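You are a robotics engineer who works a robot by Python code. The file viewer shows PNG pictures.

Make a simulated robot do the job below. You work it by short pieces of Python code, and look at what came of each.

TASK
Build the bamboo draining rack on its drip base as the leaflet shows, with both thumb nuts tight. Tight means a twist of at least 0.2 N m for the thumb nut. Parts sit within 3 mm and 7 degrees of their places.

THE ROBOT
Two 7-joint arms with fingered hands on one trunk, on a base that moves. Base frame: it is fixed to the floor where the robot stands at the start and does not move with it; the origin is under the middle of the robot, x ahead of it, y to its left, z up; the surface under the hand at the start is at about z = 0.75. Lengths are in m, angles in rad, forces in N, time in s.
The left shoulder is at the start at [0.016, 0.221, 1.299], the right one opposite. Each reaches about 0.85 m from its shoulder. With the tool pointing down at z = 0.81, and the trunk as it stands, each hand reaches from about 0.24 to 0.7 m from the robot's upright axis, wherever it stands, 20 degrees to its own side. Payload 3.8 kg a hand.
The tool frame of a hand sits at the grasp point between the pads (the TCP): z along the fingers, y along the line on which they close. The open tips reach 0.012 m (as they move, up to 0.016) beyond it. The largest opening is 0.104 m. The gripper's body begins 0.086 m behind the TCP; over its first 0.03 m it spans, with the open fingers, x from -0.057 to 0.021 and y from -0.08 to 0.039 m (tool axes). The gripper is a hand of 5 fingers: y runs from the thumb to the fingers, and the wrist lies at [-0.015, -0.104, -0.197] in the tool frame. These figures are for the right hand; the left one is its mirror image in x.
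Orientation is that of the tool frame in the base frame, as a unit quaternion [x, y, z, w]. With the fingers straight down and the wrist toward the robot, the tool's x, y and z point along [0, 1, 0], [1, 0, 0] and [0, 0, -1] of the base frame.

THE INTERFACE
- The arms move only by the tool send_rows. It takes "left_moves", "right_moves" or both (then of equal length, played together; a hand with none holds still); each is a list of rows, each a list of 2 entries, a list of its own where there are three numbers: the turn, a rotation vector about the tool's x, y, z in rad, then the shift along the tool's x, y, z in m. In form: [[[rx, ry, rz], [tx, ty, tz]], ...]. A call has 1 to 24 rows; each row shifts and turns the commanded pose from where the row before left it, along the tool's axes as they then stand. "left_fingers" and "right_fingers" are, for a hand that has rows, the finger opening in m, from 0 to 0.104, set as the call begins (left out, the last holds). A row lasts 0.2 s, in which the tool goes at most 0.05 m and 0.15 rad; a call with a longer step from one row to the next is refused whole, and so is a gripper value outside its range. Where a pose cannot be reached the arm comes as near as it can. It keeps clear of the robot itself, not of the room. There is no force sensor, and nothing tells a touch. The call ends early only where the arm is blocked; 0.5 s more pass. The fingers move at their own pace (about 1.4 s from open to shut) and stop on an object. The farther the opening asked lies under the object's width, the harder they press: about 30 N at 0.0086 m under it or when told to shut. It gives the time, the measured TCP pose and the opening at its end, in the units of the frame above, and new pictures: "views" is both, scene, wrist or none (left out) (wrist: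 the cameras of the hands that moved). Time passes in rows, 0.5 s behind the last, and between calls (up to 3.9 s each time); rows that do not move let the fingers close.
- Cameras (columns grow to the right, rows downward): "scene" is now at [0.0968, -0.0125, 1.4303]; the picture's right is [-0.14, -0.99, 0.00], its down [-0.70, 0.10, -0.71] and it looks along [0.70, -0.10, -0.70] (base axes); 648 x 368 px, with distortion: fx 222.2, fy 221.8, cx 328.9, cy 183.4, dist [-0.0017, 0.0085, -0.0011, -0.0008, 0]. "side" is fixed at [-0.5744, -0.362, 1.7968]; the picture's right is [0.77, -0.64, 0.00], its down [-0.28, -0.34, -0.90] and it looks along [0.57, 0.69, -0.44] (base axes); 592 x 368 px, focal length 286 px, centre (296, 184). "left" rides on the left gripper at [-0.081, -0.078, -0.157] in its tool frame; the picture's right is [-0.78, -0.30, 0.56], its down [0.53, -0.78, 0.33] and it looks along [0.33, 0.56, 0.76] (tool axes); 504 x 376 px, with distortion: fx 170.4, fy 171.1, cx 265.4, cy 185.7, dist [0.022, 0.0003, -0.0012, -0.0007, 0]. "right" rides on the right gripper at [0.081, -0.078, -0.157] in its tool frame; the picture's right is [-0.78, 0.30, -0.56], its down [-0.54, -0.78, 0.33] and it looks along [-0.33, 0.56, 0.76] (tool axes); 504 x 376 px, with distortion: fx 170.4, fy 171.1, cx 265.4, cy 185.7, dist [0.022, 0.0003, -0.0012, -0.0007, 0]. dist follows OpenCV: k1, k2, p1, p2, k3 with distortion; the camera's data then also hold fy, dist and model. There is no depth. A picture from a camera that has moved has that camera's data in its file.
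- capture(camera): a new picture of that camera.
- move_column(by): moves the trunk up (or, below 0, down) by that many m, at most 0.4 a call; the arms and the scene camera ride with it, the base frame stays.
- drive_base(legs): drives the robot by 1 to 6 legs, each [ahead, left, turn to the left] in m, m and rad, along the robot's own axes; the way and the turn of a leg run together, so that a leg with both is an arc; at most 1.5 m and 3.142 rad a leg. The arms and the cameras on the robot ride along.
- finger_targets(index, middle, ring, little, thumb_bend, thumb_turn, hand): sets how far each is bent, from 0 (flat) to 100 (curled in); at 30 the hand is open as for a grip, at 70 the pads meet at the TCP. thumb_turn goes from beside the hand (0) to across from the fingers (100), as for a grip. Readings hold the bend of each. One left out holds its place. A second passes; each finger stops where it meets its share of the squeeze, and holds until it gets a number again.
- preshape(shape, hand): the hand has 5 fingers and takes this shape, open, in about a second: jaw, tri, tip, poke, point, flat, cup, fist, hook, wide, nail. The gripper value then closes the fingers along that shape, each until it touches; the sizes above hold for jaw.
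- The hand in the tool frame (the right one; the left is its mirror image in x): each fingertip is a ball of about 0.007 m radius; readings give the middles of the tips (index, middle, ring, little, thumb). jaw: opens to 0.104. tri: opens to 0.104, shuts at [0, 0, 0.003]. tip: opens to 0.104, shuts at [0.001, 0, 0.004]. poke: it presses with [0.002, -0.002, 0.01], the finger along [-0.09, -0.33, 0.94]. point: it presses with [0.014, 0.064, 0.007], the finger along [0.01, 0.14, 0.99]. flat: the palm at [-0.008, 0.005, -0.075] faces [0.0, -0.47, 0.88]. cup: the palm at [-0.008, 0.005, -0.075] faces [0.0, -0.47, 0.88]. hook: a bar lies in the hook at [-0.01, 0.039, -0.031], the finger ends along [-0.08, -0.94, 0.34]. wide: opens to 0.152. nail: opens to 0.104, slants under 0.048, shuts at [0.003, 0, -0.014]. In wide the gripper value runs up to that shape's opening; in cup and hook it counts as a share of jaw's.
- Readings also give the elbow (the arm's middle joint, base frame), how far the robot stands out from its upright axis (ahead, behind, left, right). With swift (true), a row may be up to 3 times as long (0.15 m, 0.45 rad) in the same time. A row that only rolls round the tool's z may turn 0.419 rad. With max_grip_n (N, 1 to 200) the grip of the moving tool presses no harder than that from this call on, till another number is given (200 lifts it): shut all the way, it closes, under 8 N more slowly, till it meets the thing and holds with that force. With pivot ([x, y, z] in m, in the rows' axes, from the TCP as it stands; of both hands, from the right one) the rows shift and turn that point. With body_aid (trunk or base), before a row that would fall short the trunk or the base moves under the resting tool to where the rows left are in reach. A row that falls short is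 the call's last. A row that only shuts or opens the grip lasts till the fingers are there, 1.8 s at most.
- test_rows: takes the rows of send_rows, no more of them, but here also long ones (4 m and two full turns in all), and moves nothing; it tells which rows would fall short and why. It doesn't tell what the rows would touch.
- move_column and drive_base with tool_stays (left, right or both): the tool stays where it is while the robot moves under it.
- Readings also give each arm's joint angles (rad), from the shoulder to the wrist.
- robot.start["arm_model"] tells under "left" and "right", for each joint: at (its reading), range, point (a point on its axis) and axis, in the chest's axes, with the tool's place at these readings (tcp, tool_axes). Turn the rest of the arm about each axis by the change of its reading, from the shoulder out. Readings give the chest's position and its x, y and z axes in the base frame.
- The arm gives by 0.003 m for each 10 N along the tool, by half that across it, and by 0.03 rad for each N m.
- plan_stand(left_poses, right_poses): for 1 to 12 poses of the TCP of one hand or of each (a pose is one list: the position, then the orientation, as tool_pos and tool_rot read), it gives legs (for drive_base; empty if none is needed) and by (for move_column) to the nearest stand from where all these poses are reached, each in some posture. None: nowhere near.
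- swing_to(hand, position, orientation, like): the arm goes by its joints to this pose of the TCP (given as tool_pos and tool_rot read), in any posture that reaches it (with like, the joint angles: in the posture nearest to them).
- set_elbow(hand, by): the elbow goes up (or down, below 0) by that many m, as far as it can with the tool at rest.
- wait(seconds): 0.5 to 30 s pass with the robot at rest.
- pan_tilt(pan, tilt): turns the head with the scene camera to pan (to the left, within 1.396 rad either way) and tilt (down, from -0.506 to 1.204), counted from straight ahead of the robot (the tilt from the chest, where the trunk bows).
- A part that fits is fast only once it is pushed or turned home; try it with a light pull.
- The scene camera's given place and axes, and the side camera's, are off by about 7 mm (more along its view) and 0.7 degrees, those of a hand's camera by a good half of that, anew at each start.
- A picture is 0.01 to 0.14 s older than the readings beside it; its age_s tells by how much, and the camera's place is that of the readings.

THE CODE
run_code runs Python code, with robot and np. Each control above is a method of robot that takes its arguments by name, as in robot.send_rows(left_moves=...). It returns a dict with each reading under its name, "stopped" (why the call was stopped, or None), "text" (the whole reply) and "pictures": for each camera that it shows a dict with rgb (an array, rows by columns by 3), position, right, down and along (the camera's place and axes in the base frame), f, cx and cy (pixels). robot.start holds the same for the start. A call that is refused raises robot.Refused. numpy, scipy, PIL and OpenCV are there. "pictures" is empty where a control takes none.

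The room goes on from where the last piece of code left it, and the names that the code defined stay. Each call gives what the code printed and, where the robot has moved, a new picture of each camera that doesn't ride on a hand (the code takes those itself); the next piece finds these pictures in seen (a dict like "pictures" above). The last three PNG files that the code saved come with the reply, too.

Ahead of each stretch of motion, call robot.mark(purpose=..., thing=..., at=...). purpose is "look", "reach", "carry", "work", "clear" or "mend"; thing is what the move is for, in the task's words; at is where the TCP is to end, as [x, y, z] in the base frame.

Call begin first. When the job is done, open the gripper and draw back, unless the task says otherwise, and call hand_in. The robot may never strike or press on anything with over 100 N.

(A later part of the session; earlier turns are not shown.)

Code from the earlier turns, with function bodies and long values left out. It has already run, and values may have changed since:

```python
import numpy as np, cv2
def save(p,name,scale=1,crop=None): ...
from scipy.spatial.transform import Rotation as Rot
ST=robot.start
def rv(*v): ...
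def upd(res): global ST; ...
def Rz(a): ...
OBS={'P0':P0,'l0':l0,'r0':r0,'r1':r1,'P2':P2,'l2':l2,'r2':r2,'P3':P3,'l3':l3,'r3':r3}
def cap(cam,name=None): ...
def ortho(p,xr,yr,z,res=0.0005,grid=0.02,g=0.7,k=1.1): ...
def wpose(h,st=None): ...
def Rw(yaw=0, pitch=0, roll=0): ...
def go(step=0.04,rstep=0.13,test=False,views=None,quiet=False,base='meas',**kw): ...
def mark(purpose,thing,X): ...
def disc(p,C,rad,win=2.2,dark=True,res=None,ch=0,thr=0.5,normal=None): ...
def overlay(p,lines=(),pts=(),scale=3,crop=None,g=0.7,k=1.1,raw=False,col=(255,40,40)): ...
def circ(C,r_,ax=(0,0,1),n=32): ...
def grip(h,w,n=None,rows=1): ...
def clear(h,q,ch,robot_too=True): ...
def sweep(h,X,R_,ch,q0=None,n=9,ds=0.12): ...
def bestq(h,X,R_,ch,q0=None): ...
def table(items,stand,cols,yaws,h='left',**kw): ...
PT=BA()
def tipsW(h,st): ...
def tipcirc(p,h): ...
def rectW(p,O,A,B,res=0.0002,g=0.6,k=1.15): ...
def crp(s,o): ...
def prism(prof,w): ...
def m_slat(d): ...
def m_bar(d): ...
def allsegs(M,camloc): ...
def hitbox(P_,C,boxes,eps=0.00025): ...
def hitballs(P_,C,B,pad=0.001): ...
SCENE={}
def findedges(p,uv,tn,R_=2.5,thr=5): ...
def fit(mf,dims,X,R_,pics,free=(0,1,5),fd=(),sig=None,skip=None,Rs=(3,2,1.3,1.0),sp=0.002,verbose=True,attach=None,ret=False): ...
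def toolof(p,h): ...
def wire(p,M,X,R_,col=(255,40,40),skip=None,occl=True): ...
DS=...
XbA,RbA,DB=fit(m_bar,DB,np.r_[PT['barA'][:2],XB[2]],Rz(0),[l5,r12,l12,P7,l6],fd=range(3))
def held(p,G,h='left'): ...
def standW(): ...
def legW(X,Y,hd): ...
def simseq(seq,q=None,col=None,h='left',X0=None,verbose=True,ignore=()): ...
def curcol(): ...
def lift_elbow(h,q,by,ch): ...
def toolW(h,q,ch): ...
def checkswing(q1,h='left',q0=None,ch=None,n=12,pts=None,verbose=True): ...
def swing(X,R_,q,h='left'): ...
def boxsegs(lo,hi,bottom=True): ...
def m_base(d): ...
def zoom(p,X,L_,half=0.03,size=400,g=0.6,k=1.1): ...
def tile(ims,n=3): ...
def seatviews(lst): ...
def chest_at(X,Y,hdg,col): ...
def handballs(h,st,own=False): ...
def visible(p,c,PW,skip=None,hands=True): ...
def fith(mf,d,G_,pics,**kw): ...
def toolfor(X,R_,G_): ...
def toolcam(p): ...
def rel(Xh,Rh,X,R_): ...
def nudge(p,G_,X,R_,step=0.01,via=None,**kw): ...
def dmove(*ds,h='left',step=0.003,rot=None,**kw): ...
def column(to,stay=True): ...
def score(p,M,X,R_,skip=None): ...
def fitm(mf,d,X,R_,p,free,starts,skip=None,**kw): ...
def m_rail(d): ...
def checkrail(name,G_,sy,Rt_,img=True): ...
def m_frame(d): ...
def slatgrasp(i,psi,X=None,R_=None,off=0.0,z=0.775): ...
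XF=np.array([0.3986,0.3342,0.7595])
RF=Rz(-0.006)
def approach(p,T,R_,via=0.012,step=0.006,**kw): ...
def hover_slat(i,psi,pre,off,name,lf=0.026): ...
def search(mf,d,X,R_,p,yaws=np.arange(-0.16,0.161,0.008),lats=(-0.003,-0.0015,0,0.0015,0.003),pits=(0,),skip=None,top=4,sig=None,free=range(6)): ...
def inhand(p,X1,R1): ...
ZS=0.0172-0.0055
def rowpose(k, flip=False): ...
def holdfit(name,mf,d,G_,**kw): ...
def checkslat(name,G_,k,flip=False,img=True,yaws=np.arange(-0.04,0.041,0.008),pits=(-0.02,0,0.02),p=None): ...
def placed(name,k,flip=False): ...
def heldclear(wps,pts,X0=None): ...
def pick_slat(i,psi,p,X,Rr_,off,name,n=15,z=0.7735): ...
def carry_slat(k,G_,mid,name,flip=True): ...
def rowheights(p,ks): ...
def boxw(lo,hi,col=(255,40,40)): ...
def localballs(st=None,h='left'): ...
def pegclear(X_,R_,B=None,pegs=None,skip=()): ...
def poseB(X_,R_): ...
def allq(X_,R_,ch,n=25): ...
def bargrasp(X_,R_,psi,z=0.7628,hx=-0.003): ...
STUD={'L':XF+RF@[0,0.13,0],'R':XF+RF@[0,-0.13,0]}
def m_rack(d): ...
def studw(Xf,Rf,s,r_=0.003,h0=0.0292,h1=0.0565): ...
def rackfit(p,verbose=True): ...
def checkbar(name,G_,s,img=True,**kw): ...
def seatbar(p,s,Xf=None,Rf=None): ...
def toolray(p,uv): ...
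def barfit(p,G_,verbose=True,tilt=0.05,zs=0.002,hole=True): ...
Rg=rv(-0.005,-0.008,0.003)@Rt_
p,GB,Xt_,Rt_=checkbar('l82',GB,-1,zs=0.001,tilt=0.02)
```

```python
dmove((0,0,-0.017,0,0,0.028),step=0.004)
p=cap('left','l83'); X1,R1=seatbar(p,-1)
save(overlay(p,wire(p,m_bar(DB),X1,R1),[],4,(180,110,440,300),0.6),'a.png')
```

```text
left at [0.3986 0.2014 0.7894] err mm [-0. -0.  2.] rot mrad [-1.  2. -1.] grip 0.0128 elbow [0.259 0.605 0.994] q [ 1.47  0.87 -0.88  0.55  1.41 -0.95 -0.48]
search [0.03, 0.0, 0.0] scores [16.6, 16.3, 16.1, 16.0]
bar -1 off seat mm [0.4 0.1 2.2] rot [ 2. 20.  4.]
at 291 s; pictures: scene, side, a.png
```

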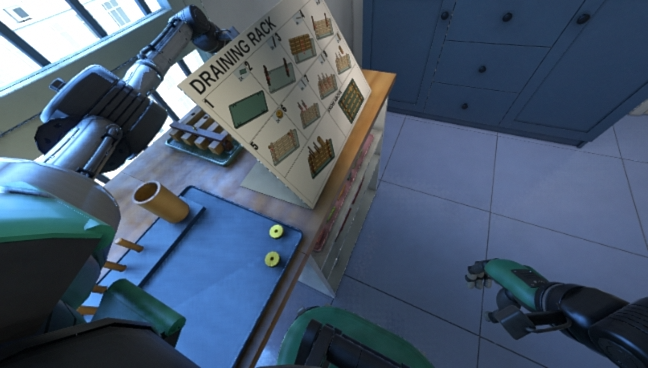

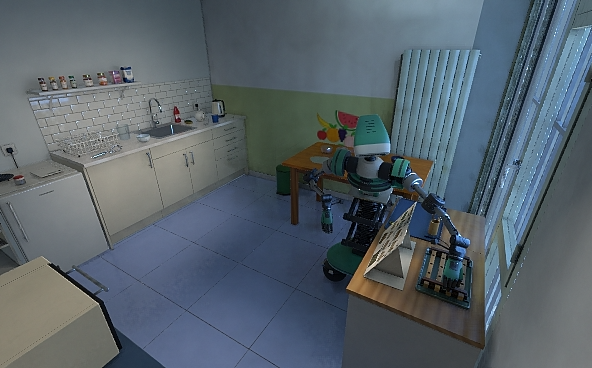

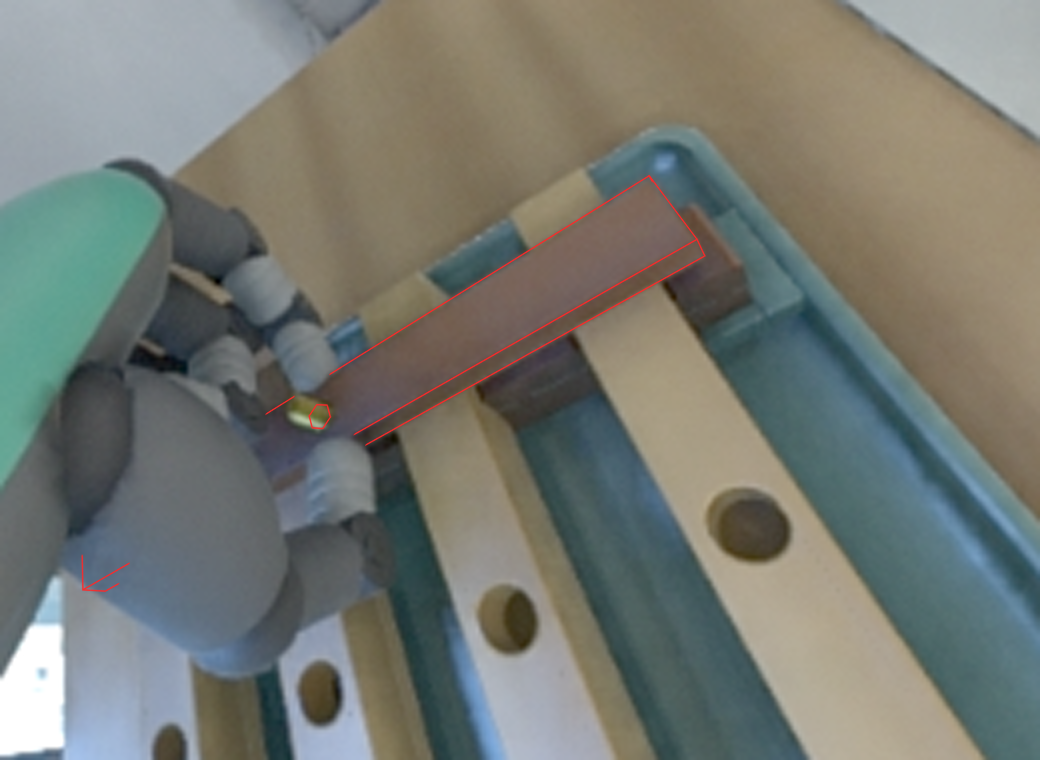

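```python
dmove((0,0,-0.0017),step=0.002)
mark('clear','clamp bar',(0.398,0.23,0.845))
grip('left',0.032)
X0,R0_=wpose('left')
go(left=[(X0+[0,0,0.03],R0_,0.012),(X0+[0,0.03,0.055],R0_)])
p=cap('left','l84'); X1,R1=seatbar(p,-1); SCENE['bar-1']=(m_bar(DB),X1,R1)
save(overlay(p,wire(p,m_bar(DB),X1,R1,skip='bar-1'),[],3,(150,80,504,376),0.6),'a.png')
```

```text
left at [0.3986 0.2014 0.789 ] err mm [-0.  -0.   3.3] rot mrad [-4. -1.  0.] grip 0.013 elbow [0.259 0.605 0.994] q [ 1.47  0.87 -0.88  0.55  1.41 -0.95 -0.48]
left grip 0.0321 bend [70.0, 93.0, 97.0, 98.0, 50.0, 100.0] tips [[-2.5, 23.1, -14.7], [7.8, -4.1, -47.4], [24.5, -6.4, -58.1], [37.0, -6.9, -64.0], [-2.1, -24.4, -15.0]]
left at [0.3975 0.2329 0.841 ] err mm [-0.7  0.   1.3] rot mrad [-2. -1.  3.] grip 0.0321 elbow [0.298 0.654 1.012] q [ 1.46  1.1  -0.97  0.91  1.46 -1.01 -0.28]
search [0.04, 0.0, 0.0] scores [18.1, 18.1, 18.1, 18.1]
bar -1 off seat mm [0.6 2.1 5.9] rot [ 0. -1. 14.]
at 294 s; pictures: scene, side, a.png
```

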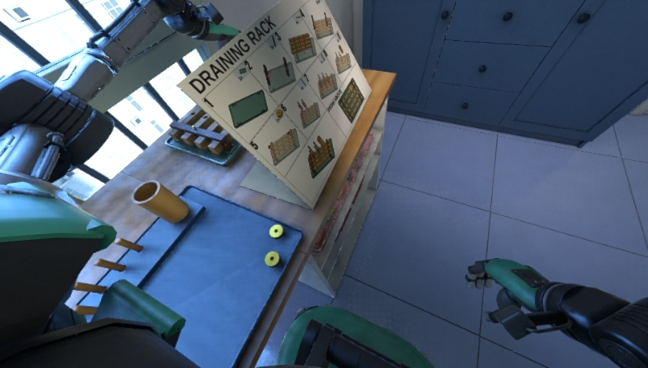

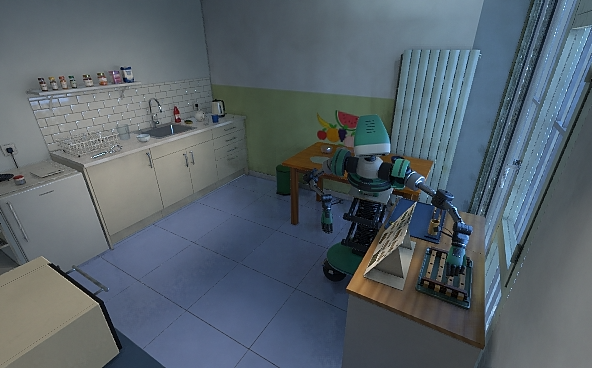

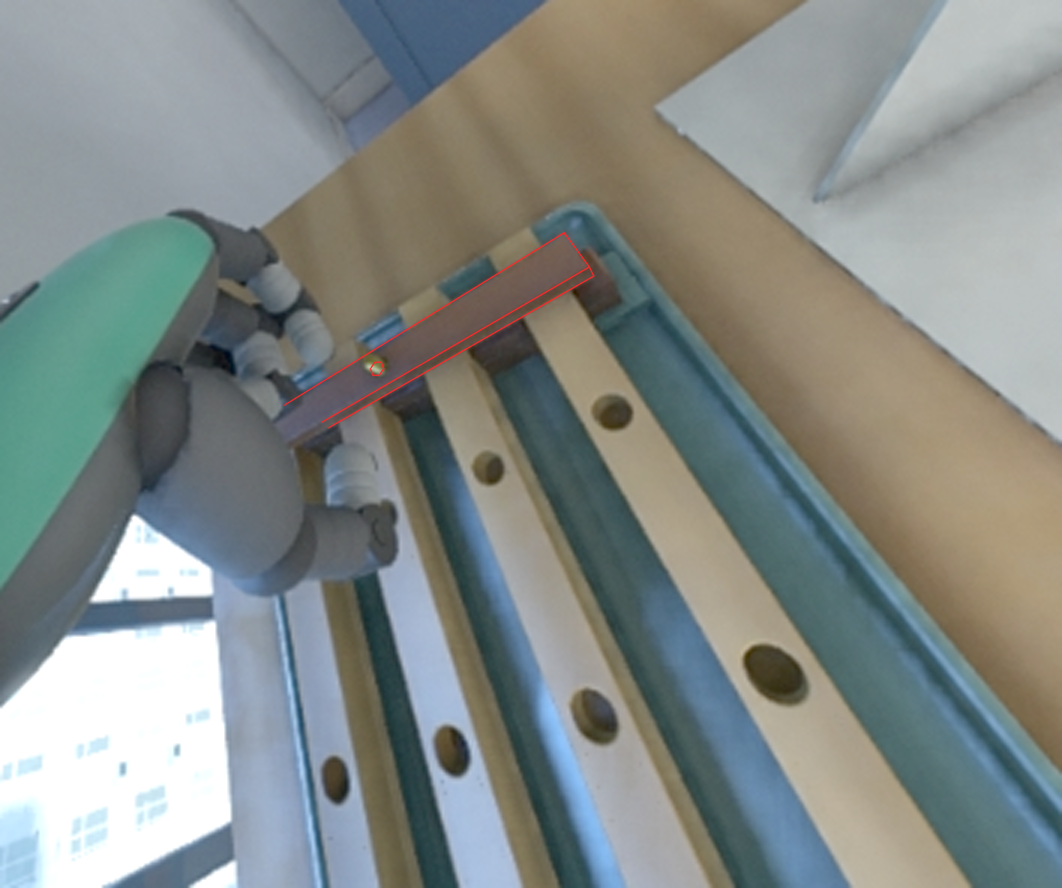

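```python
for n,s in(('l84',-1),('l71',1),('l83',-1),('l70',1)):
    pp=OBS[n]; Xf,Rf=rackfit(pp,False); Xt_=Xf+Rf@[0.0003,s*0.13,ZS+DS[2]]
    X1,R1,_=fit(m_bar,DB,Xt_+[0,0,0.001],Rf@Rz(0.015),[pp],free=(2,5),skip='bar'+str(s),verbose=False); print(n,((X1-Xt_)*1e3).round(1),(Rot.from_matrix(R1@Rf.T).as_rotvec()*1e3).round(0))
SCENE['bar-1']=(m_bar(DB),XF+RF@[0.0003,-0.13,ZS+DS[2]],RF@Rz(0.014))
P=cap('scene','P84')
def nutw(C,r_=0.014,z0=0.7535,z1=0.7675): return [circ(np.r_[C[:2],z0],r_),circ(np.r_[C[:2],z1],r_),circ(np.r_[C[:2],z1],0.003)]
ims=[]
for pp,k in((P,'nut1'),(P,'nut2'),(OBS['l76'],'nut1'),(OBS['l78a'],'nut1'),(OBS['l73'],'nut2'),(OBS['l72'],'nut2')):
    ims.append(zoom(pp,np.r_[PT[k][:2],0.76],nutw(PT[k]),0.028,400))
save(tile(ims),'a.png')
# leaflet
save(overlay(P,[],[],5,(200,60,330,160),0.6),'b.png')
```

```text
l84 [0.  0.  2.4] [ 0. -0. 14.]
l71 [0.  0.  0.8] [-0.  0. 19.]
l83 [0.  0.  2.3] [ 0. -0. 13.]
l70 [0.  0.  1.7] [ 0.  0. 16.]
at 294 s; pictures: a.png, b.png
```

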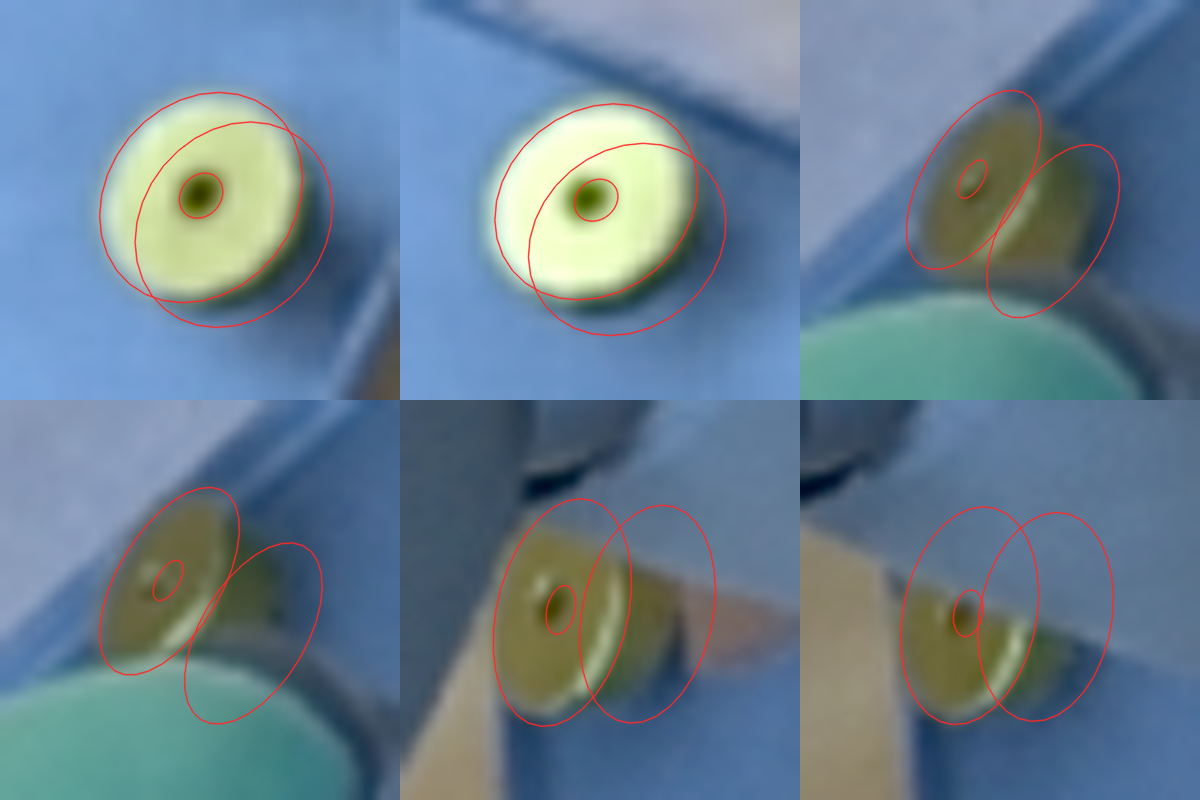

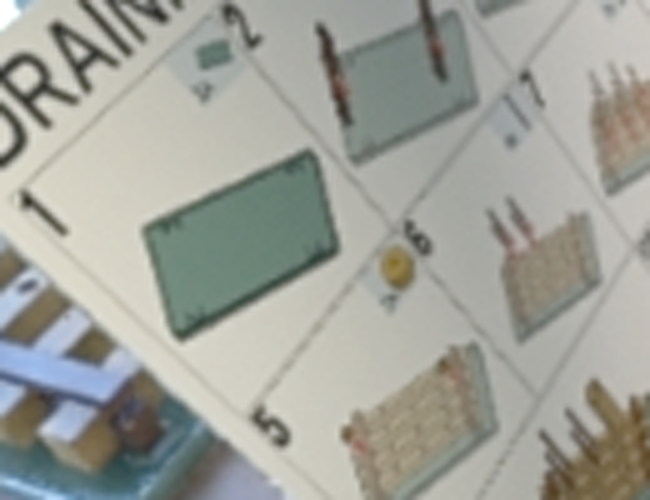

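```python
N1=np.array([0.0502,0.661,0.7665]); N2=np.array([0.0706,0.612,0.7665]); SLt=np.r_[STUD['L'][:2],0.825]
for col in(-0.09,-0.03):
  for psi in(-120,-135):
    print('col',col,'psi',psi)
    q,w,e=simseq([((0.395,0.42,0.86),Rw(-95)),col,((0.375,0.53,0.885),Rw(-130)),((0.28,0.66,0.895),Rw(-150)),((0.12,0.68,0.85),Rw(psi-10)),(N1+[0,0,0.035],Rw(psi)),(N1,Rw(psi))])
  q,w,e=simseq([(N1+[0,0,0.035],Rw(psi)),((0.12,0.68,0.85),Rw(psi-10)),((0.28,0.66,0.895),Rw(-140)),((0.37,0.54,0.885),Rw(-80)),(SLt+[0,0,0.02],Rw(30))]+[(SLt,Rw(a)) for a in range(30,-211,-30)],q=q,col=col,X0=(N1,Rw(psi)))
```

```text
col -0.09 psi -120
  [0.395 0.42  0.86 ] err 0.0000 clear 0.074 elbow-cup q [ 1.21  1.85 -1.07  1.67  1.92 -0.83 -0.33] elbow [0.339 0.84  1.093]
  -0.09 err 0.0000 clear 0.109 cam-leaflet q [ 1.    1.52 -1.33  1.38  1.91 -0.55 -0.44] elbow [0.342 0.816 1.186]
  [0.375 0.53  0.885] err 0.0000 clear 0.073 fore-handle q [ 1.01  1.77 -1.42  1.52  2.46 -0.85 -1.41] elbow [0.343 0.874 1.228]
  [0.28  0.66  0.895] err 0.0000 clear 0.072 wrist-handle q [ 1.02  2.13 -1.57  2.03  2.48 -0.85 -1.72] elbow [0.313 0.959 1.285]
  [0.12 0.68 0.85] err 0.0150 clear 0.081 palm-leaflet q [ 0.54  2.05 -1.48  2.48  2.18 -0.01 -1.15] elbow [0.323 0.899 1.305]
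  [0.05  0.661 0.802] err 0.0186 clear 0.066 palm-leaflet q [-0.36  1.71 -0.67  2.48  2.83  0.52 -1.67] elbow [0.343 0.822 1.218]
  [0.05  0.661 0.766] err 0.0008 clear 0.047 palm-table q [-0.85  1.6  -0.22  2.43  2.83  0.57 -1.77] elbow [0.343 0.836 1.184]
col -0.09 psi -135
  [0.395 0.42  0.86 ] err 0.0000 clear 0.074 elbow-cup q [ 1.21  1.85 -1.07  1.67  1.92 -0.83 -0.33] elbow [0.339 0.84  1.093]
  -0.09 err 0.0000 clear 0.109 cam-leaflet q [ 1.    1.52 -1.33  1.38  1.91 -0.55 -0.44] elbow [0.342 0.816 1.186]
  [0.375 0.53  0.885] err 0.0000 clear 0.073 fore-handle q [ 1.01  1.77 -1.42  1.52  2.46 -0.85 -1.41] elbow [0.343 0.874 1.228]
  [0.28  0.66  0.895] err 0.0000 clear 0.072 wrist-handle q [ 1.02  2.13 -1.57  2.03  2.48 -0.85 -1.72] elbow [0.313 0.959 1.285]
  [0.12 0.68 0.85] err 0.0002 clear 0.081 palm-leaflet q [ 0.62  2.05 -1.47  2.48  2.11 -0.2  -1.25] elbow [0.324 0.907 1.301]
  [0.05  0.661 0.802] err 0.0034 clear 0.071 palm-leaflet q [-0.71  2.03 -0.34  2.48  2.51  0.45 -1.31] elbow [0.318 0.747 1.271]
  [0.05  0.661 0.766] err 0.0001 clear 0.047 palm-table q [-0.97  1.94 -0.14  2.38  2.53  0.45 -1.39] elbow [0.325 0.75  1.231]
  [0.05  0.661 0.802] err 0.0008 clear 0.064 palm-table q [-0.7   2.02 -0.35  2.48  2.53  0.44 -1.33] elbow [0.319 0.75  1.27 ]
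  [0.12 0.68 0.85] err 0.0034 clear 0.071 palm-leaflet q [ 0.76  2.05 -1.57  2.48  1.97 -0.25 -1.13] elbow [0.324 0.92  1.29 ]
  [0.28  0.66  0.895] err 0.0001 clear 0.081 palm-leaflet q [ 1.13  2.19 -1.66  2.09  2.41 -0.77 -1.55] elbow [0.306 0.98  1.277]
  [0.37  0.54  0.885] err 0.0002 clear 0.086 cam-leaflet q [ 0.1   2.14 -0.93  1.95  2.34  0.04 -0.3 ] elbow [0.31  0.837 1.344]
  [0.399 0.464 0.845] err 0.0927 clear 0.055 wrist-leaflet q [-1.01  2.49 -0.04  1.35  1.96 -0.99  2.37] elbow [0.23  0.634 1.287]
  [0.399 0.464 0.825] err 0.0000 clear 0.061 wrist-leaflet q [-1.08  2.49 -0.02  1.31  1.96 -0.97  2.38] elbow [0.229 0.628 1.272]
  [0.399 0.464 0.825] err 0.0000 clear 0.056 wrist-leaflet q [-0.94  2.53 -0.19  1.57  1.56 -0.62  2.35] elbow [0.224 0.636 1.303]
  [0.399 0.464 0.825] err 0.0001 clear 0.063 wrist-leaflet q [-0.83  2.44 -0.3   1.69  0.83 -0.4   2.51] elbow [0.248 0.664 1.315]
  [0.399 0.464 0.825] err 0.0000 clear 0.081 cam-leaflet q [-0.65  2.14 -0.33  1.66  0.22 -0.22  2.33] elbow [0.303 0.733 1.298]
  [0.399 0.464 0.825] err 0.0000 clear 0.086 cam-leaflet q [-0.51  1.87 -0.29  1.49 -0.16  0.18  2.01] elbow [0.333 0.786 1.256]
  [0.399 0.464 0.825] err 0.0002 clear 0.080 wrist-window q [-0.95  1.78  0.25  1.2  -0.21  0.68  1.56] elbow [0.335 0.78  1.217]
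  [0.399 0.464 0.825] err 0.0153 clear 0.062 wrist-window q [-1.12  2.13 -0.04  0.97  0.35  1.07  0.92] elbow [0.3   0.699 1.233]
  [0.399 0.464 0.825] err 0.0626 clear 0.053 wrist-window q [-1.12  2.3  -0.26  0.92  0.42  1.25  0.53] elbow [0.275 0.666 1.247]
  [0.399 0.464 0.825] err 0.0821 clear 0.059 wrist-window q [-1.12  2.4  -0.28  0.93  0.21  1.33  0.2 ] elbow [0.256 0.648 1.254]
col -0.03 psi -120
  [0.395 0.42  0.86 ] err 0.0000 clear 0.074 elbow-cup q [ 1.21  1.85 -1.07  1.67  1.92 -0.83 -0.33] elbow [0.339 0.84  1.093]
  -0.03 err 0.0001 clear 0.109 cam-leaflet q [ 0.91  1.37 -1.38  1.21  2.03 -0.46 -0.59] elbow [0.332 0.797 1.217]
  [0.375 0.53  0.885] err 0.0001 clear 0.073 fore-handle q [ 0.75  1.63 -1.34  1.38  2.57 -0.77 -1.55] elbow [0.344 0.853 1.263]
  [0.28  0.66  0.895] err 0.0000 clear 0.072 wrist-handle q [ 0.73  1.96 -1.52  1.91  2.65 -0.69 -1.91] elbow [0.332 0.918 1.334]
  [0.12 0.68 0.85] err 0.0001 clear 0.083 palm-leaflet q [ 0.36  1.84 -1.43  2.37  2.65  0.16 -1.67] elbow [0.341 0.877 1.316]
  [0.05  0.661 0.802] err 0.0012 clear 0.061 cam-self q [ 0.72  1.48 -1.83  2.32  2.83  0.55 -1.77] elbow [0.34  0.838 1.221]
  [0.05  0.661 0.766] err 0.0000 clear 0.047 palm-table q [ 0.68  1.38 -1.84  2.21  2.72  0.55 -1.66] elbow [0.333 0.824 1.198]
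col -0.03 psi -135
  [0.395 0.42  0.86 ] err 0.0000 clear 0.074 elbow-cup q [ 1.21  1.85 -1.07  1.67  1.92 -0.83 -0.33] elbow [0.339 0.84  1.093]
  -0.03 err 0.0001 clear 0.109 cam-leaflet q [ 0.91  1.37 -1.38  1.21  2.03 -0.46 -0.59] elbow [0.332 0.797 1.217]
  [0.375 0.53  0.885] err 0.0001 clear 0.073 fore-handle q [ 0.75  1.63 -1.34  1.38  2.57 -0.77 -1.55] elbow [0.344 0.853 1.263]
  [0.28  0.66  0.895] err 0.0000 clear 0.072 wrist-handle q [ 0.73  1.96 -1.52  1.91  2.65 -0.69 -1.91] elbow [0.332 0.918 1.334]
  [0.12 0.68 0.85] err 0.0002 clear 0.081 palm-leaflet q [ 0.22  1.83 -1.24  2.31  2.31 -0.06 -1.47] elbow [0.34  0.865 1.319]
  [0.05  0.661 0.802] err 0.0131 clear 0.073 palm-leaflet q [-1.12  1.84  0.    2.3   2.59  0.36 -1.51] elbow [0.333 0.782 1.272]
  [0.05  0.661 0.766] err 0.0404 clear 0.074 palm-leaflet q [-1.12  1.66  0.    2.25  2.63  0.25 -1.7 ] elbow [0.342 0.83  1.252]
  [0.05  0.661 0.802] err 0.0268 clear 0.073 palm-leaflet q [-1.12  1.84  0.    2.3   2.59  0.36 -1.51] elbow [0.333 0.782 1.272]
  [0.12 0.68 0.85] err 0.0001 clear 0.073 palm-leaflet q [ 0.29  1.83 -1.29  2.31  2.11 -0.07 -1.29] elbow [0.341 0.869 1.316]
  [0.28  0.66  0.895] err 0.0002 clear 0.081 palm-leaflet q [ 0.91  2.01 -1.68  1.97  2.58 -0.6  -1.74] elbow [0.328 0.942 1.328]
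  [0.37  0.54  0.885] err 0.0001 clear 0.086 cam-leaflet q [-0.13  1.95 -0.79  1.83  2.73  0.1  -0.76] elbow [0.33  0.83  1.353]
  [0.399 0.464 0.845] err 0.0956 clear 0.055 cam-leaflet q [-1.12  2.27  0.25  1.3   1.55 -1.07  2.55] elbow [0.271 0.677 1.318]
  [0.399 0.464 0.825] err 0.1148 clear 0.106 wrist-leaflet q [-1.12  2.28  0.19  1.27  1.55 -1.02  2.61] elbow [0.27  0.676 1.318]
  [0.399 0.464 0.825] err 0.1091 clear 0.081 wrist-leaflet q [-1.12  2.09  0.31  1.46  1.09 -0.95  2.34] elbow [0.301 0.714 1.303]
  [0.399 0.464 0.825] err 0.0233 clear 0.065 wrist-leaflet q [-1.12  2.25  0.    1.52  0.8  -0.51  2.36] elbow [0.28  0.686 1.313]
  [0.399 0.464 0.825] err 0.0006 clear 0.081 cam-leaflet q [-1.08  2.03  0.04  1.48  0.23 -0.25  2.23] elbow [0.313 0.736 1.298]
  [0.399 0.464 0.825] err 0.0035 clear 0.086 cam-leaflet q [-1.12  2.02  0.    1.32  1.01  0.25  1.04] elbow [0.314 0.737 1.292]
  [0.399 0.464 0.825] err 0.0370 clear 0.096 wrist-window q [-1.12  1.96  0.07  1.17  0.42  0.54  1.13] elbow [0.321 0.75  1.286]
  [0.399 0.464 0.825] err 0.0858 clear 0.067 wrist-window q [-1.12  1.99  0.11  1.05  0.13  0.8   0.95] elbow [0.317 0.743 1.289]
  [0.399 0.464 0.825] err 0.1198 clear 0.059 wrist-window q [-1.12  2.06  0.1   0.96 -0.07  0.99  0.69] elbow [0.308 0.725 1.297]
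  [0.399 0.464 0.825] err 0.1478 clear 0.063 wrist-window q [-1.12  2.15  0.11  0.93 -0.32  1.12  0.43] elbow [0.295 0.705 1.305]
at 294 s; pictures: none, as the robot has not moved
```

```python
ims=[]
for pp in(OBS['l73'],OBS['l76'],P):
    ims.append(np.hstack([ortho(pp,(-0.005,0.075),(0.70,0.80),z,0.00025,0.01,g=0.6) for z in(0.7535,0.7615)]))
save(np.vstack(ims),'a.png')
for nm,N in(('n1',N1),('n2',N2)):
    for psi in(-135,-150,-165,-180,-195,-210):
        r_=robot.plan_stand(left_poses=[poseB(N,Rw(psi)),poseB(N+[0.01,0,0.05],Rw(psi))]); print(nm,psi,[l for l in r_['text'].split('\n') if 'fingertips' not in l][:3])
```

```text
n1 -135 ['legs: []', 'by: 0.2']
n1 -150 ['legs: []', 'by: 0.2']
n1 -165 ['legs: []', 'by: 0.1']
n1 -180 ['legs: []', 'by: 0.1']
n1 -195 ['legs: []', 'by: 0.1']
n1 -210 ['legs: []', 'by: 0.1']
n2 -135 ['legs: []', 'by: 0.1']
n2 -150 ['legs: []', 'by: 0.1']
n2 -165 ['legs: []', 'by: 0.1']
n2 -180 ['legs: []', 'by: 0.1']
n2 -195 ['legs: []', 'by: 0.0']
n2 -210 ['legs: []', 'by: 0.0']
at 294 s; pictures: scene, side, a.png
```

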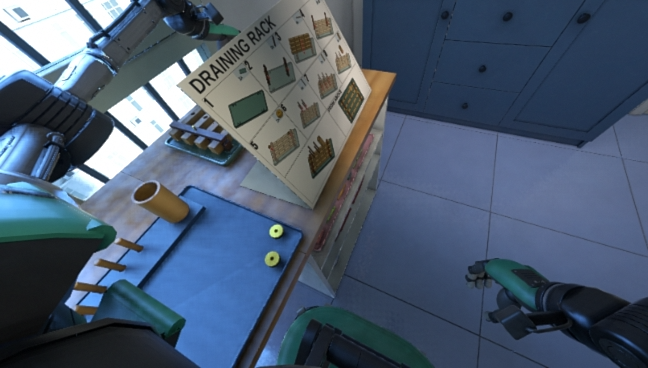

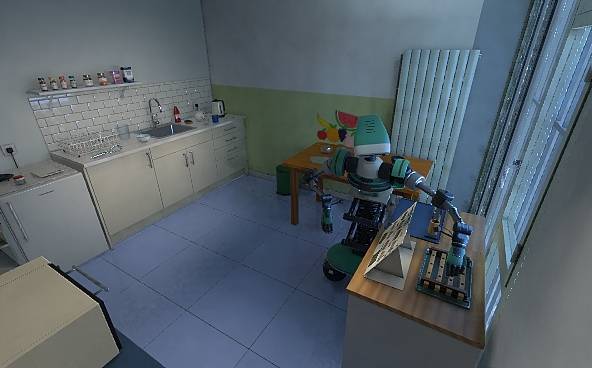

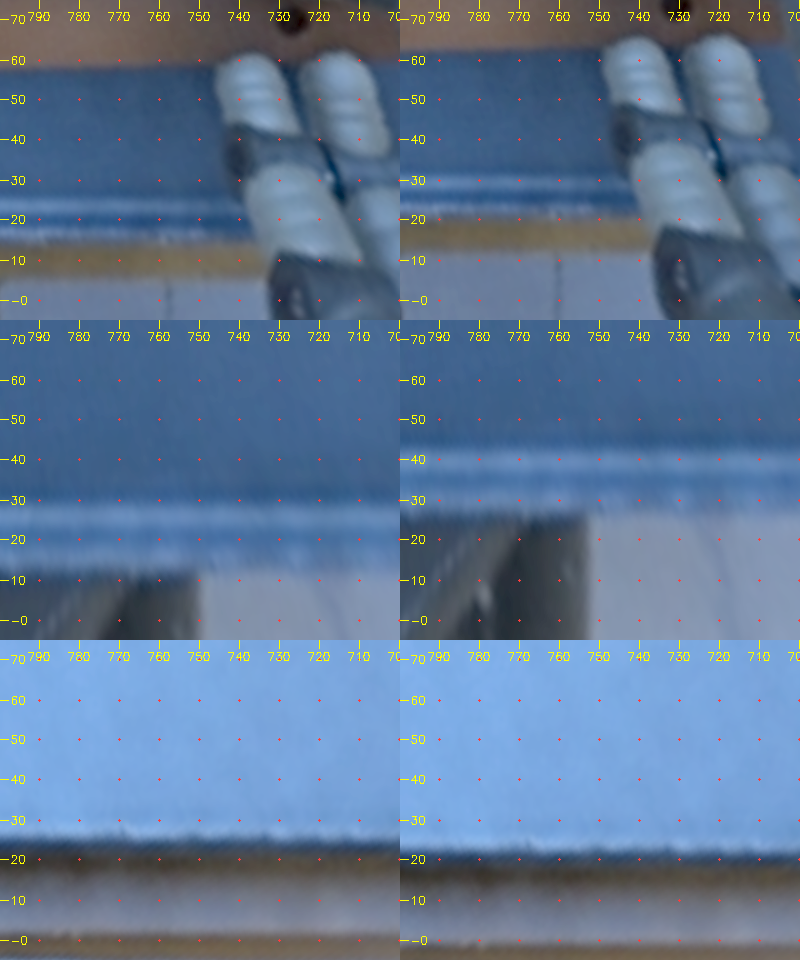

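```python
for col in(-0.10,-0.13):
    psi=-178; print('col',col)
    q,w,e=simseq([((0.395,0.42,0.86),Rw(-95)),col,((0.375,0.53,0.885),Rw(-130)),((0.28,0.66,0.895),Rw(-168)),((0.12,0.675,0.85),Rw(psi)),(N1+[0.005,0,0.035],Rw(psi)),(N1,Rw(psi))])
    q,w,e=simseq([(N1+[0.005,0,0.035],Rw(psi)),((0.13,0.675,0.86),Rw(psi)),((0.28,0.66,0.895),Rw(-165)),((0.375,0.53,0.885),Rw(-125)),((0.395,0.47,0.86),Rw(-60)),(SLt+[0,0,0.02],Rw(30))]+[(SLt,Rw(a)) for a in range(30,-211,-30)],q=q,col=col,X0=(N1,Rw(psi)))
```

```text
col -0.1
  [0.395 0.42  0.86 ] err 0.0000 clear 0.074 elbow-cup q [ 1.21  1.85 -1.07  1.67  1.92 -0.83 -0.33] elbow [0.339 0.84  1.093]
  -0.1 err 0.0000 clear 0.109 cam-leaflet q [ 1.02  1.55 -1.32  1.41  1.9  -0.57 -0.43] elbow [0.343 0.818 1.18 ]
  [0.375 0.53  0.885] err 0.0000 clear 0.073 fore-handle q [ 1.04  1.79 -1.42  1.54  2.45 -0.87 -1.39] elbow [0.342 0.878 1.221]
  [0.28  0.66  0.895] err 0.0000 clear 0.072 wrist-handle q [ 1.05  2.06 -1.51  1.96  2.41 -1.09 -1.86] elbow [0.322 0.942 1.262]
  [0.12  0.675 0.85 ] err 0.0000 clear 0.073 palm-leaflet q [ 0.91  1.92 -1.51  2.35  2.09 -0.75 -1.56] elbow [0.336 0.902 1.246]
  [0.055 0.661 0.802] err 0.0000 clear 0.064 wrist-leaflet q [ 0.82  1.64 -1.51  2.33  1.75 -0.6  -1.22] elbow [0.345 0.844 1.19 ]
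  [0.05  0.661 0.766] err 0.0000 clear 0.047 palm-table q [ 0.78  1.55 -1.55  2.24  1.7  -0.54 -1.22] elbow [0.343 0.827 1.168]
  [0.055 0.661 0.802] err 0.0000 clear 0.064 palm-table q [ 0.82  1.64 -1.51  2.33  1.75 -0.6  -1.22] elbow [0.345 0.844 1.19 ]
  [0.13  0.675 0.86 ] err 0.0000 clear 0.068 wrist-leaflet q [ 0.92  1.95 -1.48  2.35  2.13 -0.79 -1.6 ] elbow [0.333 0.91  1.253]
  [0.28  0.66  0.895] err 0.0000 clear 0.073 palm-leaflet q [ 1.03  2.08 -1.51  1.98  2.43 -1.05 -1.84] elbow [0.32  0.945 1.266]
  [0.375 0.53  0.885] err 0.0000 clear 0.072 wrist-handle q [ 0.99  1.82 -1.39  1.58  2.45 -0.79 -1.31] elbow [0.341 0.883 1.227]
  [0.395 0.47  0.86 ] err 0.0002 clear 0.074 cam-leaflet q [ 0.48  1.76 -0.94  1.78  0.96 -0.55  1.09] elbow [0.343 0.847 1.231]
  [0.399 0.464 0.845] err 0.0000 clear 0.055 wrist-leaflet q [ 0.75  1.15 -0.79  1.38  0.73 -1.81  2.18] elbow [0.309 0.75  1.098]
  [0.399 0.464 0.825] err 0.0000 clear 0.060 wrist-leaflet q [ 0.73  1.12 -0.8   1.34  0.72 -1.77  2.19] elbow [0.305 0.747 1.091]
  [0.399 0.464 0.825] err 0.0000 clear 0.054 wrist-leaflet q [ 0.61  1.33 -0.84  1.59  0.71 -1.45  1.92] elbow [0.33  0.79  1.127]
  [0.399 0.464 0.825] err 0.0000 clear 0.058 wrist-leaflet q [ 0.51  1.54 -0.9   1.72  0.72 -1.    1.62] elbow [0.342 0.821 1.173]
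  [0.399 0.464 0.825] err 0.0001 clear 0.081 cam-leaflet q [ 0.45  1.66 -0.94  1.69  0.88 -0.53  1.11] elbow [0.344 0.836 1.204]
  [0.399 0.464 0.825] err 0.0002 clear 0.086 cam-leaflet q [ 0.44  1.65 -0.95  1.52  1.96 -0.35 -0.37] elbow [0.344 0.835 1.202]
  [0.399 0.464 0.825] err 0.0001 clear 0.075 wrist-window q [ 0.57  1.51 -0.95  1.23  2.38 -0.78 -1.28] elbow [0.341 0.817 1.166]
  [0.399 0.464 0.825] err 0.0001 clear 0.043 wrist-window q [ 0.78  1.25 -0.89  0.83  2.17 -1.32 -1.73] elbow [0.321 0.764 1.12 ]
  [0.399 0.464 0.825] err 0.0046 clear 0.036 wrist-window q [ 1.18  0.89 -1.04  0.19  1.83 -1.75 -2.34] elbow [0.262 0.663 1.115]
  [0.399 0.464 0.825] err 0.0259 clear 0.047 wrist-window q [ 1.28  0.74 -0.45  0.06  0.88 -1.93 -2.84] elbow [0.24  0.633 1.136]
col -0.13
  [0.395 0.42  0.86 ] err 0.0000 clear 0.074 elbow-cup q [ 1.21  1.85 -1.07  1.67  1.92 -0.83 -0.33] elbow [0.339 0.84  1.093]
  -0.13 err 0.0000 clear 0.109 cam-leaflet q [ 1.06  1.62 -1.27  1.48  1.87 -0.62 -0.39] elbow [0.344 0.826 1.162]
  [0.375 0.53  0.885] err 0.0000 clear 0.074 fore-handle q [ 1.14  1.86 -1.4   1.6   2.4  -0.93 -1.32] elbow [0.339 0.887 1.197]
  [0.28  0.66  0.895] err 0.0000 clear 0.072 wrist-handle q [ 1.17  2.14 -1.49  2.01  2.38 -1.18 -1.81] elbow [0.312 0.956 1.232]
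  [0.12  0.675 0.85 ] err 0.0000 clear 0.073 palm-leaflet q [ 1.06  2.02 -1.52  2.43  2.11 -0.84 -1.54] elbow [0.327 0.922 1.225]
  [0.055 0.661 0.802] err 0.0000 clear 0.064 wrist-leaflet q [ 0.95  1.74 -1.53  2.43  1.79 -0.65 -1.21] elbow [0.344 0.856 1.178]
  [0.05  0.661 0.766] err 0.0000 clear 0.047 palm-table q [ 0.9   1.65 -1.58  2.35  1.71 -0.58 -1.19] elbow [0.345 0.837 1.157]
  [0.055 0.661 0.802] err 0.0000 clear 0.064 palm-table q [ 0.95  1.74 -1.53  2.43  1.79 -0.65 -1.21] elbow [0.344 0.856 1.178]
  [0.13  0.675 0.86 ] err 0.0000 clear 0.068 wrist-leaflet q [ 1.06  2.06 -1.49  2.42  2.16 -0.88 -1.58] elbow [0.323 0.929 1.231]
  [0.28  0.66  0.895] err 0.0000 clear 0.073 palm-leaflet q [ 1.16  2.16 -1.49  2.02  2.4  -1.14 -1.79] elbow [0.31  0.959 1.236]
  [0.375 0.53  0.885] err 0.0000 clear 0.072 wrist-handle q [ 1.1   1.89 -1.39  1.64  2.4  -0.85 -1.25] elbow [0.337 0.892 1.204]
  [0.395 0.47  0.86 ] err 0.0002 clear 0.074 cam-leaflet q [ 0.47  1.88 -0.89  1.85  1.06 -0.53  1.08] elbow [0.337 0.847 1.232]
  [0.399 0.464 0.845] err 0.0000 clear 0.055 wrist-leaflet q [ 0.73  1.2  -0.68  1.47  0.75 -1.89  2.16] elbow [0.317 0.752 1.074]
  [0.399 0.464 0.825] err 0.0000 clear 0.060 wrist-leaflet q [ 0.71  1.18 -0.69  1.44  0.73 -1.85  2.17] elbow [0.314 0.751 1.067]
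  [0.399 0.464 0.825] err 0.0000 clear 0.054 wrist-leaflet q [ 0.57  1.41 -0.73  1.68  0.76 -1.49  1.9 ] elbow [0.336 0.793 1.112]
  [0.399 0.464 0.825] err 0.0000 clear 0.058 wrist-leaflet q [ 0.46  1.64 -0.8   1.8   0.8  -1.01  1.62] elbow [0.344 0.822 1.17 ]
  [0.399 0.464 0.825] err 0.0001 clear 0.081 cam-leaflet q [ 0.4   1.79 -0.86  1.77  0.96 -0.51  1.13] elbow [0.341 0.834 1.207]
  [0.399 0.464 0.825] err 0.0002 clear 0.086 cam-leaflet q [ 0.47  1.77 -0.94  1.6   2.05 -0.35 -0.38] elbow [0.342 0.836 1.2  ]
  [0.399 0.464 0.825] err 0.0000 clear 0.074 wrist-window q [ 0.68  1.61 -1.02  1.32  2.41 -0.79 -1.25] elbow [0.344 0.821 1.159]
  [0.399 0.464 0.825] err 0.0000 clear 0.042 wrist-window q [ 0.83  1.36 -0.94  0.97  2.24 -1.31 -1.68] elbow [0.332 0.775 1.111]
  [0.399 0.464 0.825] err 0.0002 clear 0.034 wrist-window q [ 1.14  1.07 -1.    0.52  1.91 -1.76 -2.18] elbow [0.296 0.696 1.09 ]
  [0.399 0.464 0.825] err 0.0086 clear 0.037 wrist-window q [ 1.36  0.79 -0.98  0.1   1.41 -1.97 -2.8 ] elbow [0.242 0.626 1.104]
at 294 s; pictures: none, as the robot has not moved
```

```python
mark('reach','thumb nut',N1)
go(left=[((0.395,0.42,0.865),Rw(-95))]); column(-0.11)
res=upd(robot.preshape(shape='tri',hand='left'))
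psi=-178
toN=[((0.375,0.53,0.885),Rw(-130)),((0.28,0.66,0.895),Rw(-168)),((0.12,0.672,0.85),Rw(psi)),(N1+[0.004,0,0.033],Rw(psi))]
q,w,e=simseq(toN+[(N1,Rw(psi))],verbose=False); print(w,e)
if go(test=True,left=toN+[(N1+[0.001,0,-0.002],Rw(psi))]):
    go(left=toN,lf=0.032); print((np.array(ST['left_fingertips'])*1e3).round(1).tolist())
    p=cap('left','l85'); save(overlay(p,nutw(N1)+nutw(N2),[],4,(130,110,430,340),0.6),'a.png')
```

```text
left at [0.3961 0.4204 0.8659] err mm [1.1 0.4 0.9] rot mrad [-1.  2.  2.] grip 0.0321 elbow [0.339 0.842 1.095] q [ 1.22  1.85 -1.06  1.66  1.92 -0.85 -0.33]
col -0.11 [-0.1714  0.8847  1.188 ] 0.104 
left at [0.3961 0.4209 0.8648] err mm [ 1.1  0.9 -0.2] rot mrad [2. 4. 2.] grip 0.0321 elbow [0.342 0.822 1.173] q [ 1.09  1.58 -1.35  1.44  1.89 -0.6  -0.41]
(np.float64(0.0465025661040093), 'palm-table') 3.370954027368197e-05
TEST 20 rows: ['every row is in reach']
left at [0.0549 0.6625 0.799 ] err mm [ 0.7  1.5 -0.5] rot mrad [-3. -4. -1.] grip 0.0332 elbow [0.347 0.848 1.184] q [ 0.89  1.68 -1.55  2.37  1.74 -0.61 -1.21]
[[-7.7, 23.6, 3.8], [9.0, 23.3, 4.1], [24.8, -7.2, -56.1], [36.3, -7.4, -61.4], [0.1, -23.8, 2.8]]
at 304 s; pictures: scene, side, a.png
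```

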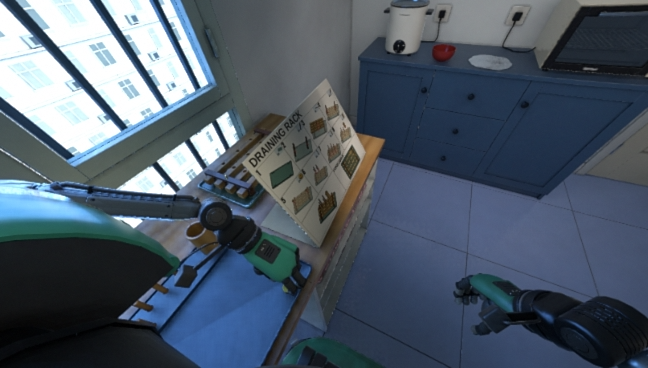

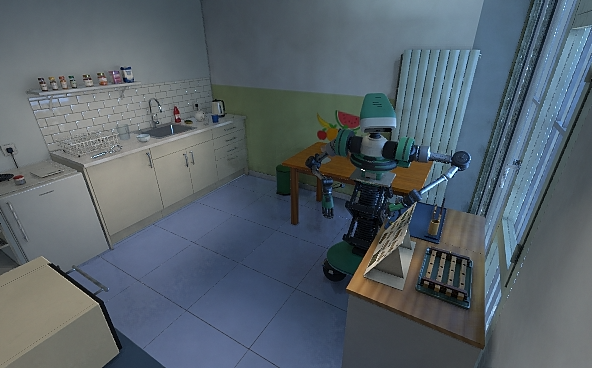

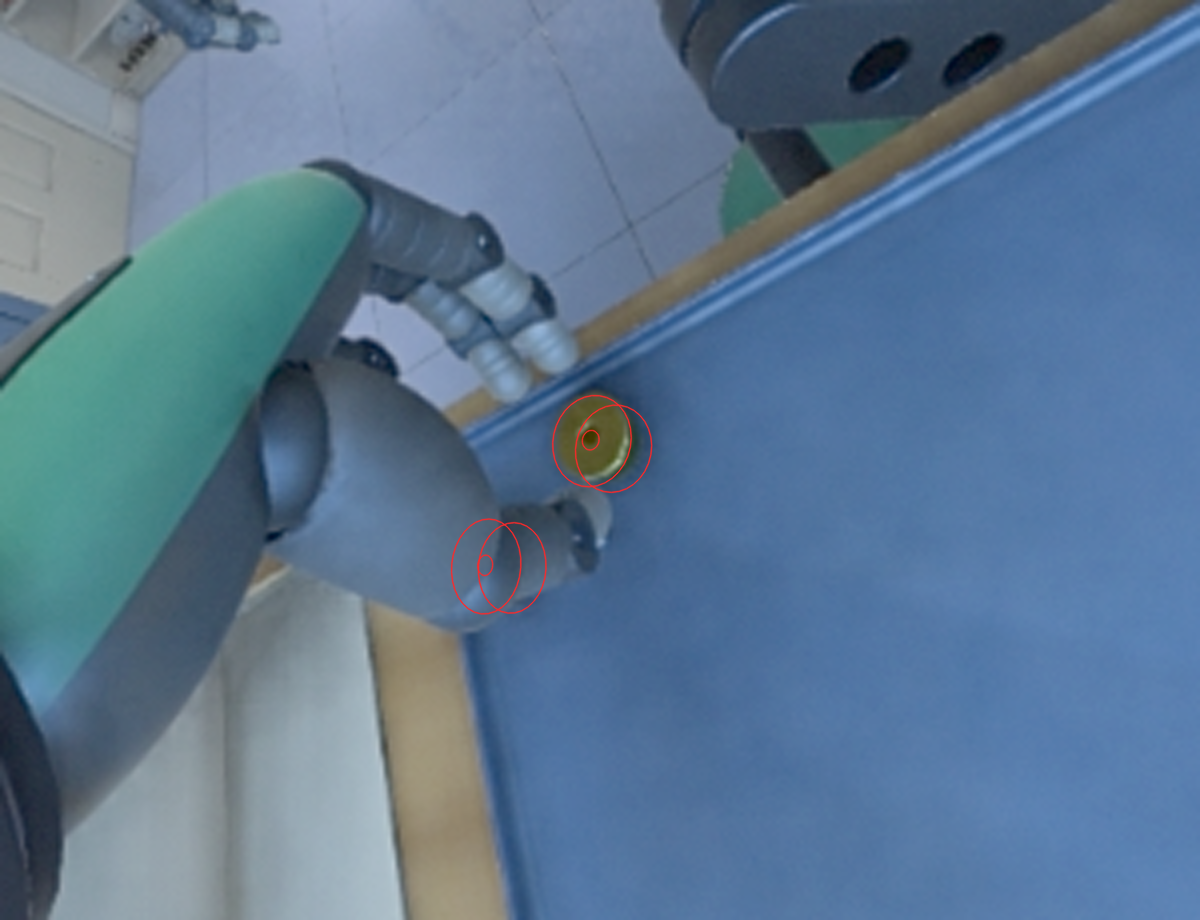

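```python
def m_nut(d):
    r_,h=d; c=circ((0,0,0),r_,n=24); c2=circ((0,0,0),0.003,n=8)
    return dict(segs=np.vstack([np.stack([c[:-1],c[1:]],1)]),boxes=[],cyl=[])
d=disc(p,np.r_[N1[:2],0.7675],0.0028,win=3,ch=0); print(d)
Xn=np.r_[N1[:2],0.7675]+d[1]
R_=Rw(-179); T=np.r_[Xn[:2],0.7662]-R_@[0.0003,0.002,0]
approach(p,T,R_,via=0.013,step=0.005)
p2=cap('left','l86a'); d=disc(p2,Xn,0.0028,win=3,ch=0); Xn2=Xn+d[1]; print('nut top in tool',inhand(p2,Xn2,np.eye(3))[0],(np.array(ST['left_fingertips'])*1e3).round(1).tolist())
save(np.hstack([zoom(p2,Xn2,L,0.035,500) for L in(nutw(Xn2,0.0135,0.7575),[])]),'a.png')
```

```text
(array([277.0521, 218.4794]), array([-0.0013,  0.0003,  0.    ]), np.float32(0.96282476), np.float32(19.191977))
approach [ -4.3  -2.3 -32.1] [  1.   2. -16.]
left at [0.0524 0.6597 0.7674] err mm [ 1.9 -0.5  0.5] rot mrad [ 2. -0. -2.] grip 0.0331 elbow [0.343 0.832 1.168] q [ 0.85  1.59 -1.58  2.28  1.72 -0.57 -1.24]
nut top in tool [-0.0007  0.0038  0.0005] [[-9.0, 21.8, 4.2], [8.4, 22.1, 3.0], [24.8, -7.2, -56.1], [36.3, -7.4, -61.4], [0.1, -23.8, 2.8]]
at 305 s; pictures: scene, side, a.png
```

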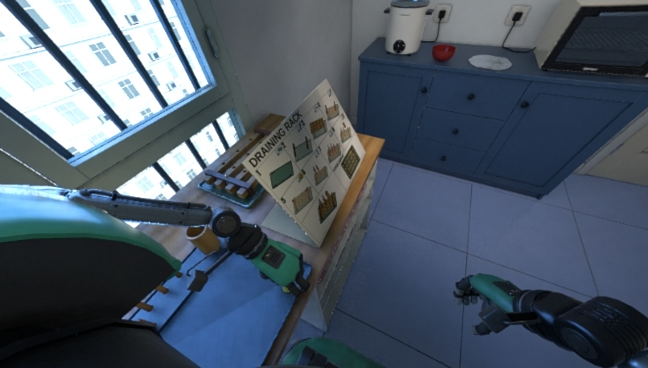

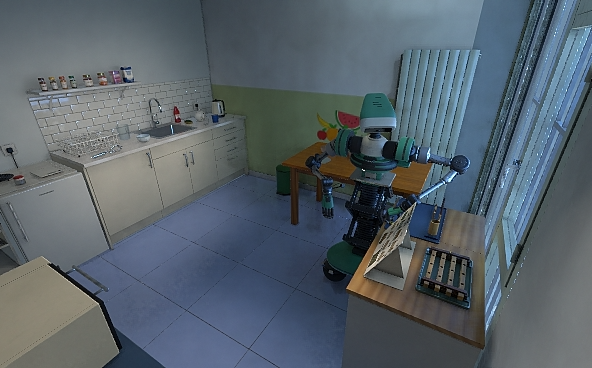

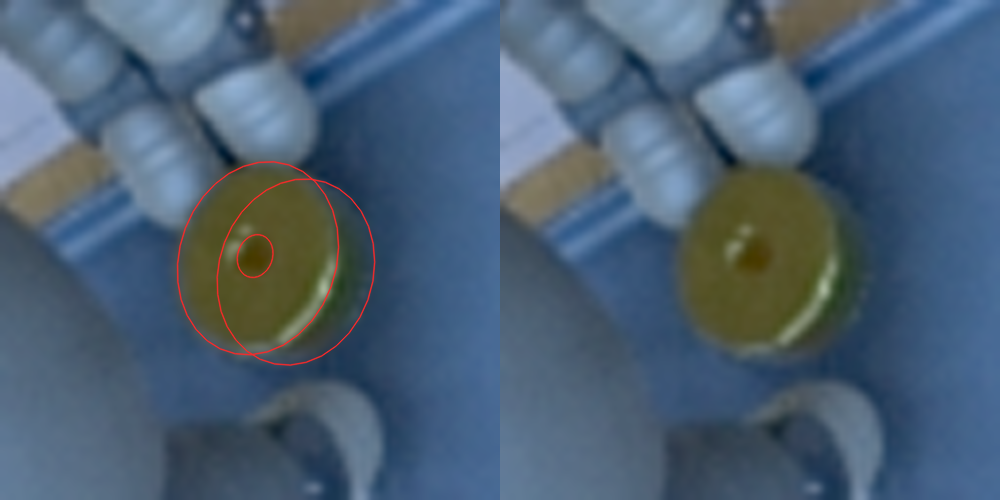

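```python
dmove((0,0,-0.001),step=0.002,lf=0.0,grip=12); grip('left',0.0,12)
mark('carry','thumb nut',SLt)
dmove((0.002,0,0.02),step=0.007); print((np.array(ST['left_fingertips'])*1e3).round(1).tolist())
p3=cap('left','l86')
def nutfit(p,g,r_=0.0135,verbose=True,zs=0.0005,Rn=None,tilt=0.0):
    """g: nut's top centre in the tool frame"""
    Xt,Rt=toolof(p,'left'); X_=Xt+Rt@g; Rn=np.eye(3) if Rn is None else Rn; p.pop('occ',None)
    d=disc(p,X_,0.0028,win=3,ch=0); pts=[]
    if d is not None: X_=X_+d[1]; pts=[((0,0,0),d[0],3.)]
    X1,R1,dd=fitp(m_nut,[r_,0.008],X_,Rn,[p],free=(0,1,2)+((3,4) if tilt else ()),fd=(0,),skip='held',sig=[.002,.002,zs,tilt or 1,tilt or 1,1,0.0005],pts=pts,verbose=verbose,Rs=(2,1.3,1.0))
    g2=Rt.T@(X1-Xt)
    if verbose: print('nut top in tool',(g2*1e3).round(1),'hole',None if d is None else (Rt.T@(X_-Xt)*1e3).round(1))
    return g2,X1,R1,dd[0]
g,X1,R1,r_=nutfit(p2,np.array([-0.0007,0.0038,0.0005]))
g,X1,R1,r_=nutfit(p3,np.array([0,0.001,-0.0005]),tilt=0.1)
save(np.hstack([zoom(p3,X1,L,0.035,500) for L in(wire(p3,m_nut([r_,0]),X1,R1,occl=False),[])]),'a.png')
```

```text
left at [0.0525 0.6605 0.7667] err mm [1.9 0.3 0.8] rot mrad [-0.  0.  2.] grip 0.0206 elbow [0.346 0.829 1.168] q [ 0.85  1.58 -1.58  2.28  1.71 -0.57 -1.23]
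left grip 0.0194 bend [63.0, 64.0, 100.0, 100.0, 62.0, 100.0] tips [[-9.0, 16.4, 4.0], [8.9, 14.8, 3.5], [25.3, -6.2, -63.5], [35.9, -7.2, -68.7], [-1.0, -18.1, 3.5]]
left at [0.0544 0.6599 0.7879] err mm [ 1.8 -0.3  2. ] rot mrad [0. 0. 0.] grip 0.0192 elbow [0.341 0.844 1.176] q [ 0.87  1.64 -1.55  2.33  1.74 -0.6  -1.23]
[[-9.0, 16.4, 4.0], [8.0, 15.8, 3.8], [25.0, -5.1, -65.1], [37.0, -6.3, -69.9], [-1.0, -18.1, 3.5]]
fit d [ 0.1 -0.   0.   0.   0.   0. ] dims [13.6  8. ] sd [0.3 0.3 0.5 0.2] n/med [(24, 0.18)]
nut top in tool [-0.7  3.7  0.5] hole [-0.7  3.7  0.5]
fit d [  0.2   0.2  -0.    1.3 -17.5   0. ] dims [13.5  8. ] sd [ 0.4  0.4  0.5 62.2 74.   0.4] n/med [(10, 0.17)]
nut top in tool [-0.6  1.9 -0.5] hole [-0.4  2.1 -0.5]
at 308 s; pictures: scene, side, a.png
```

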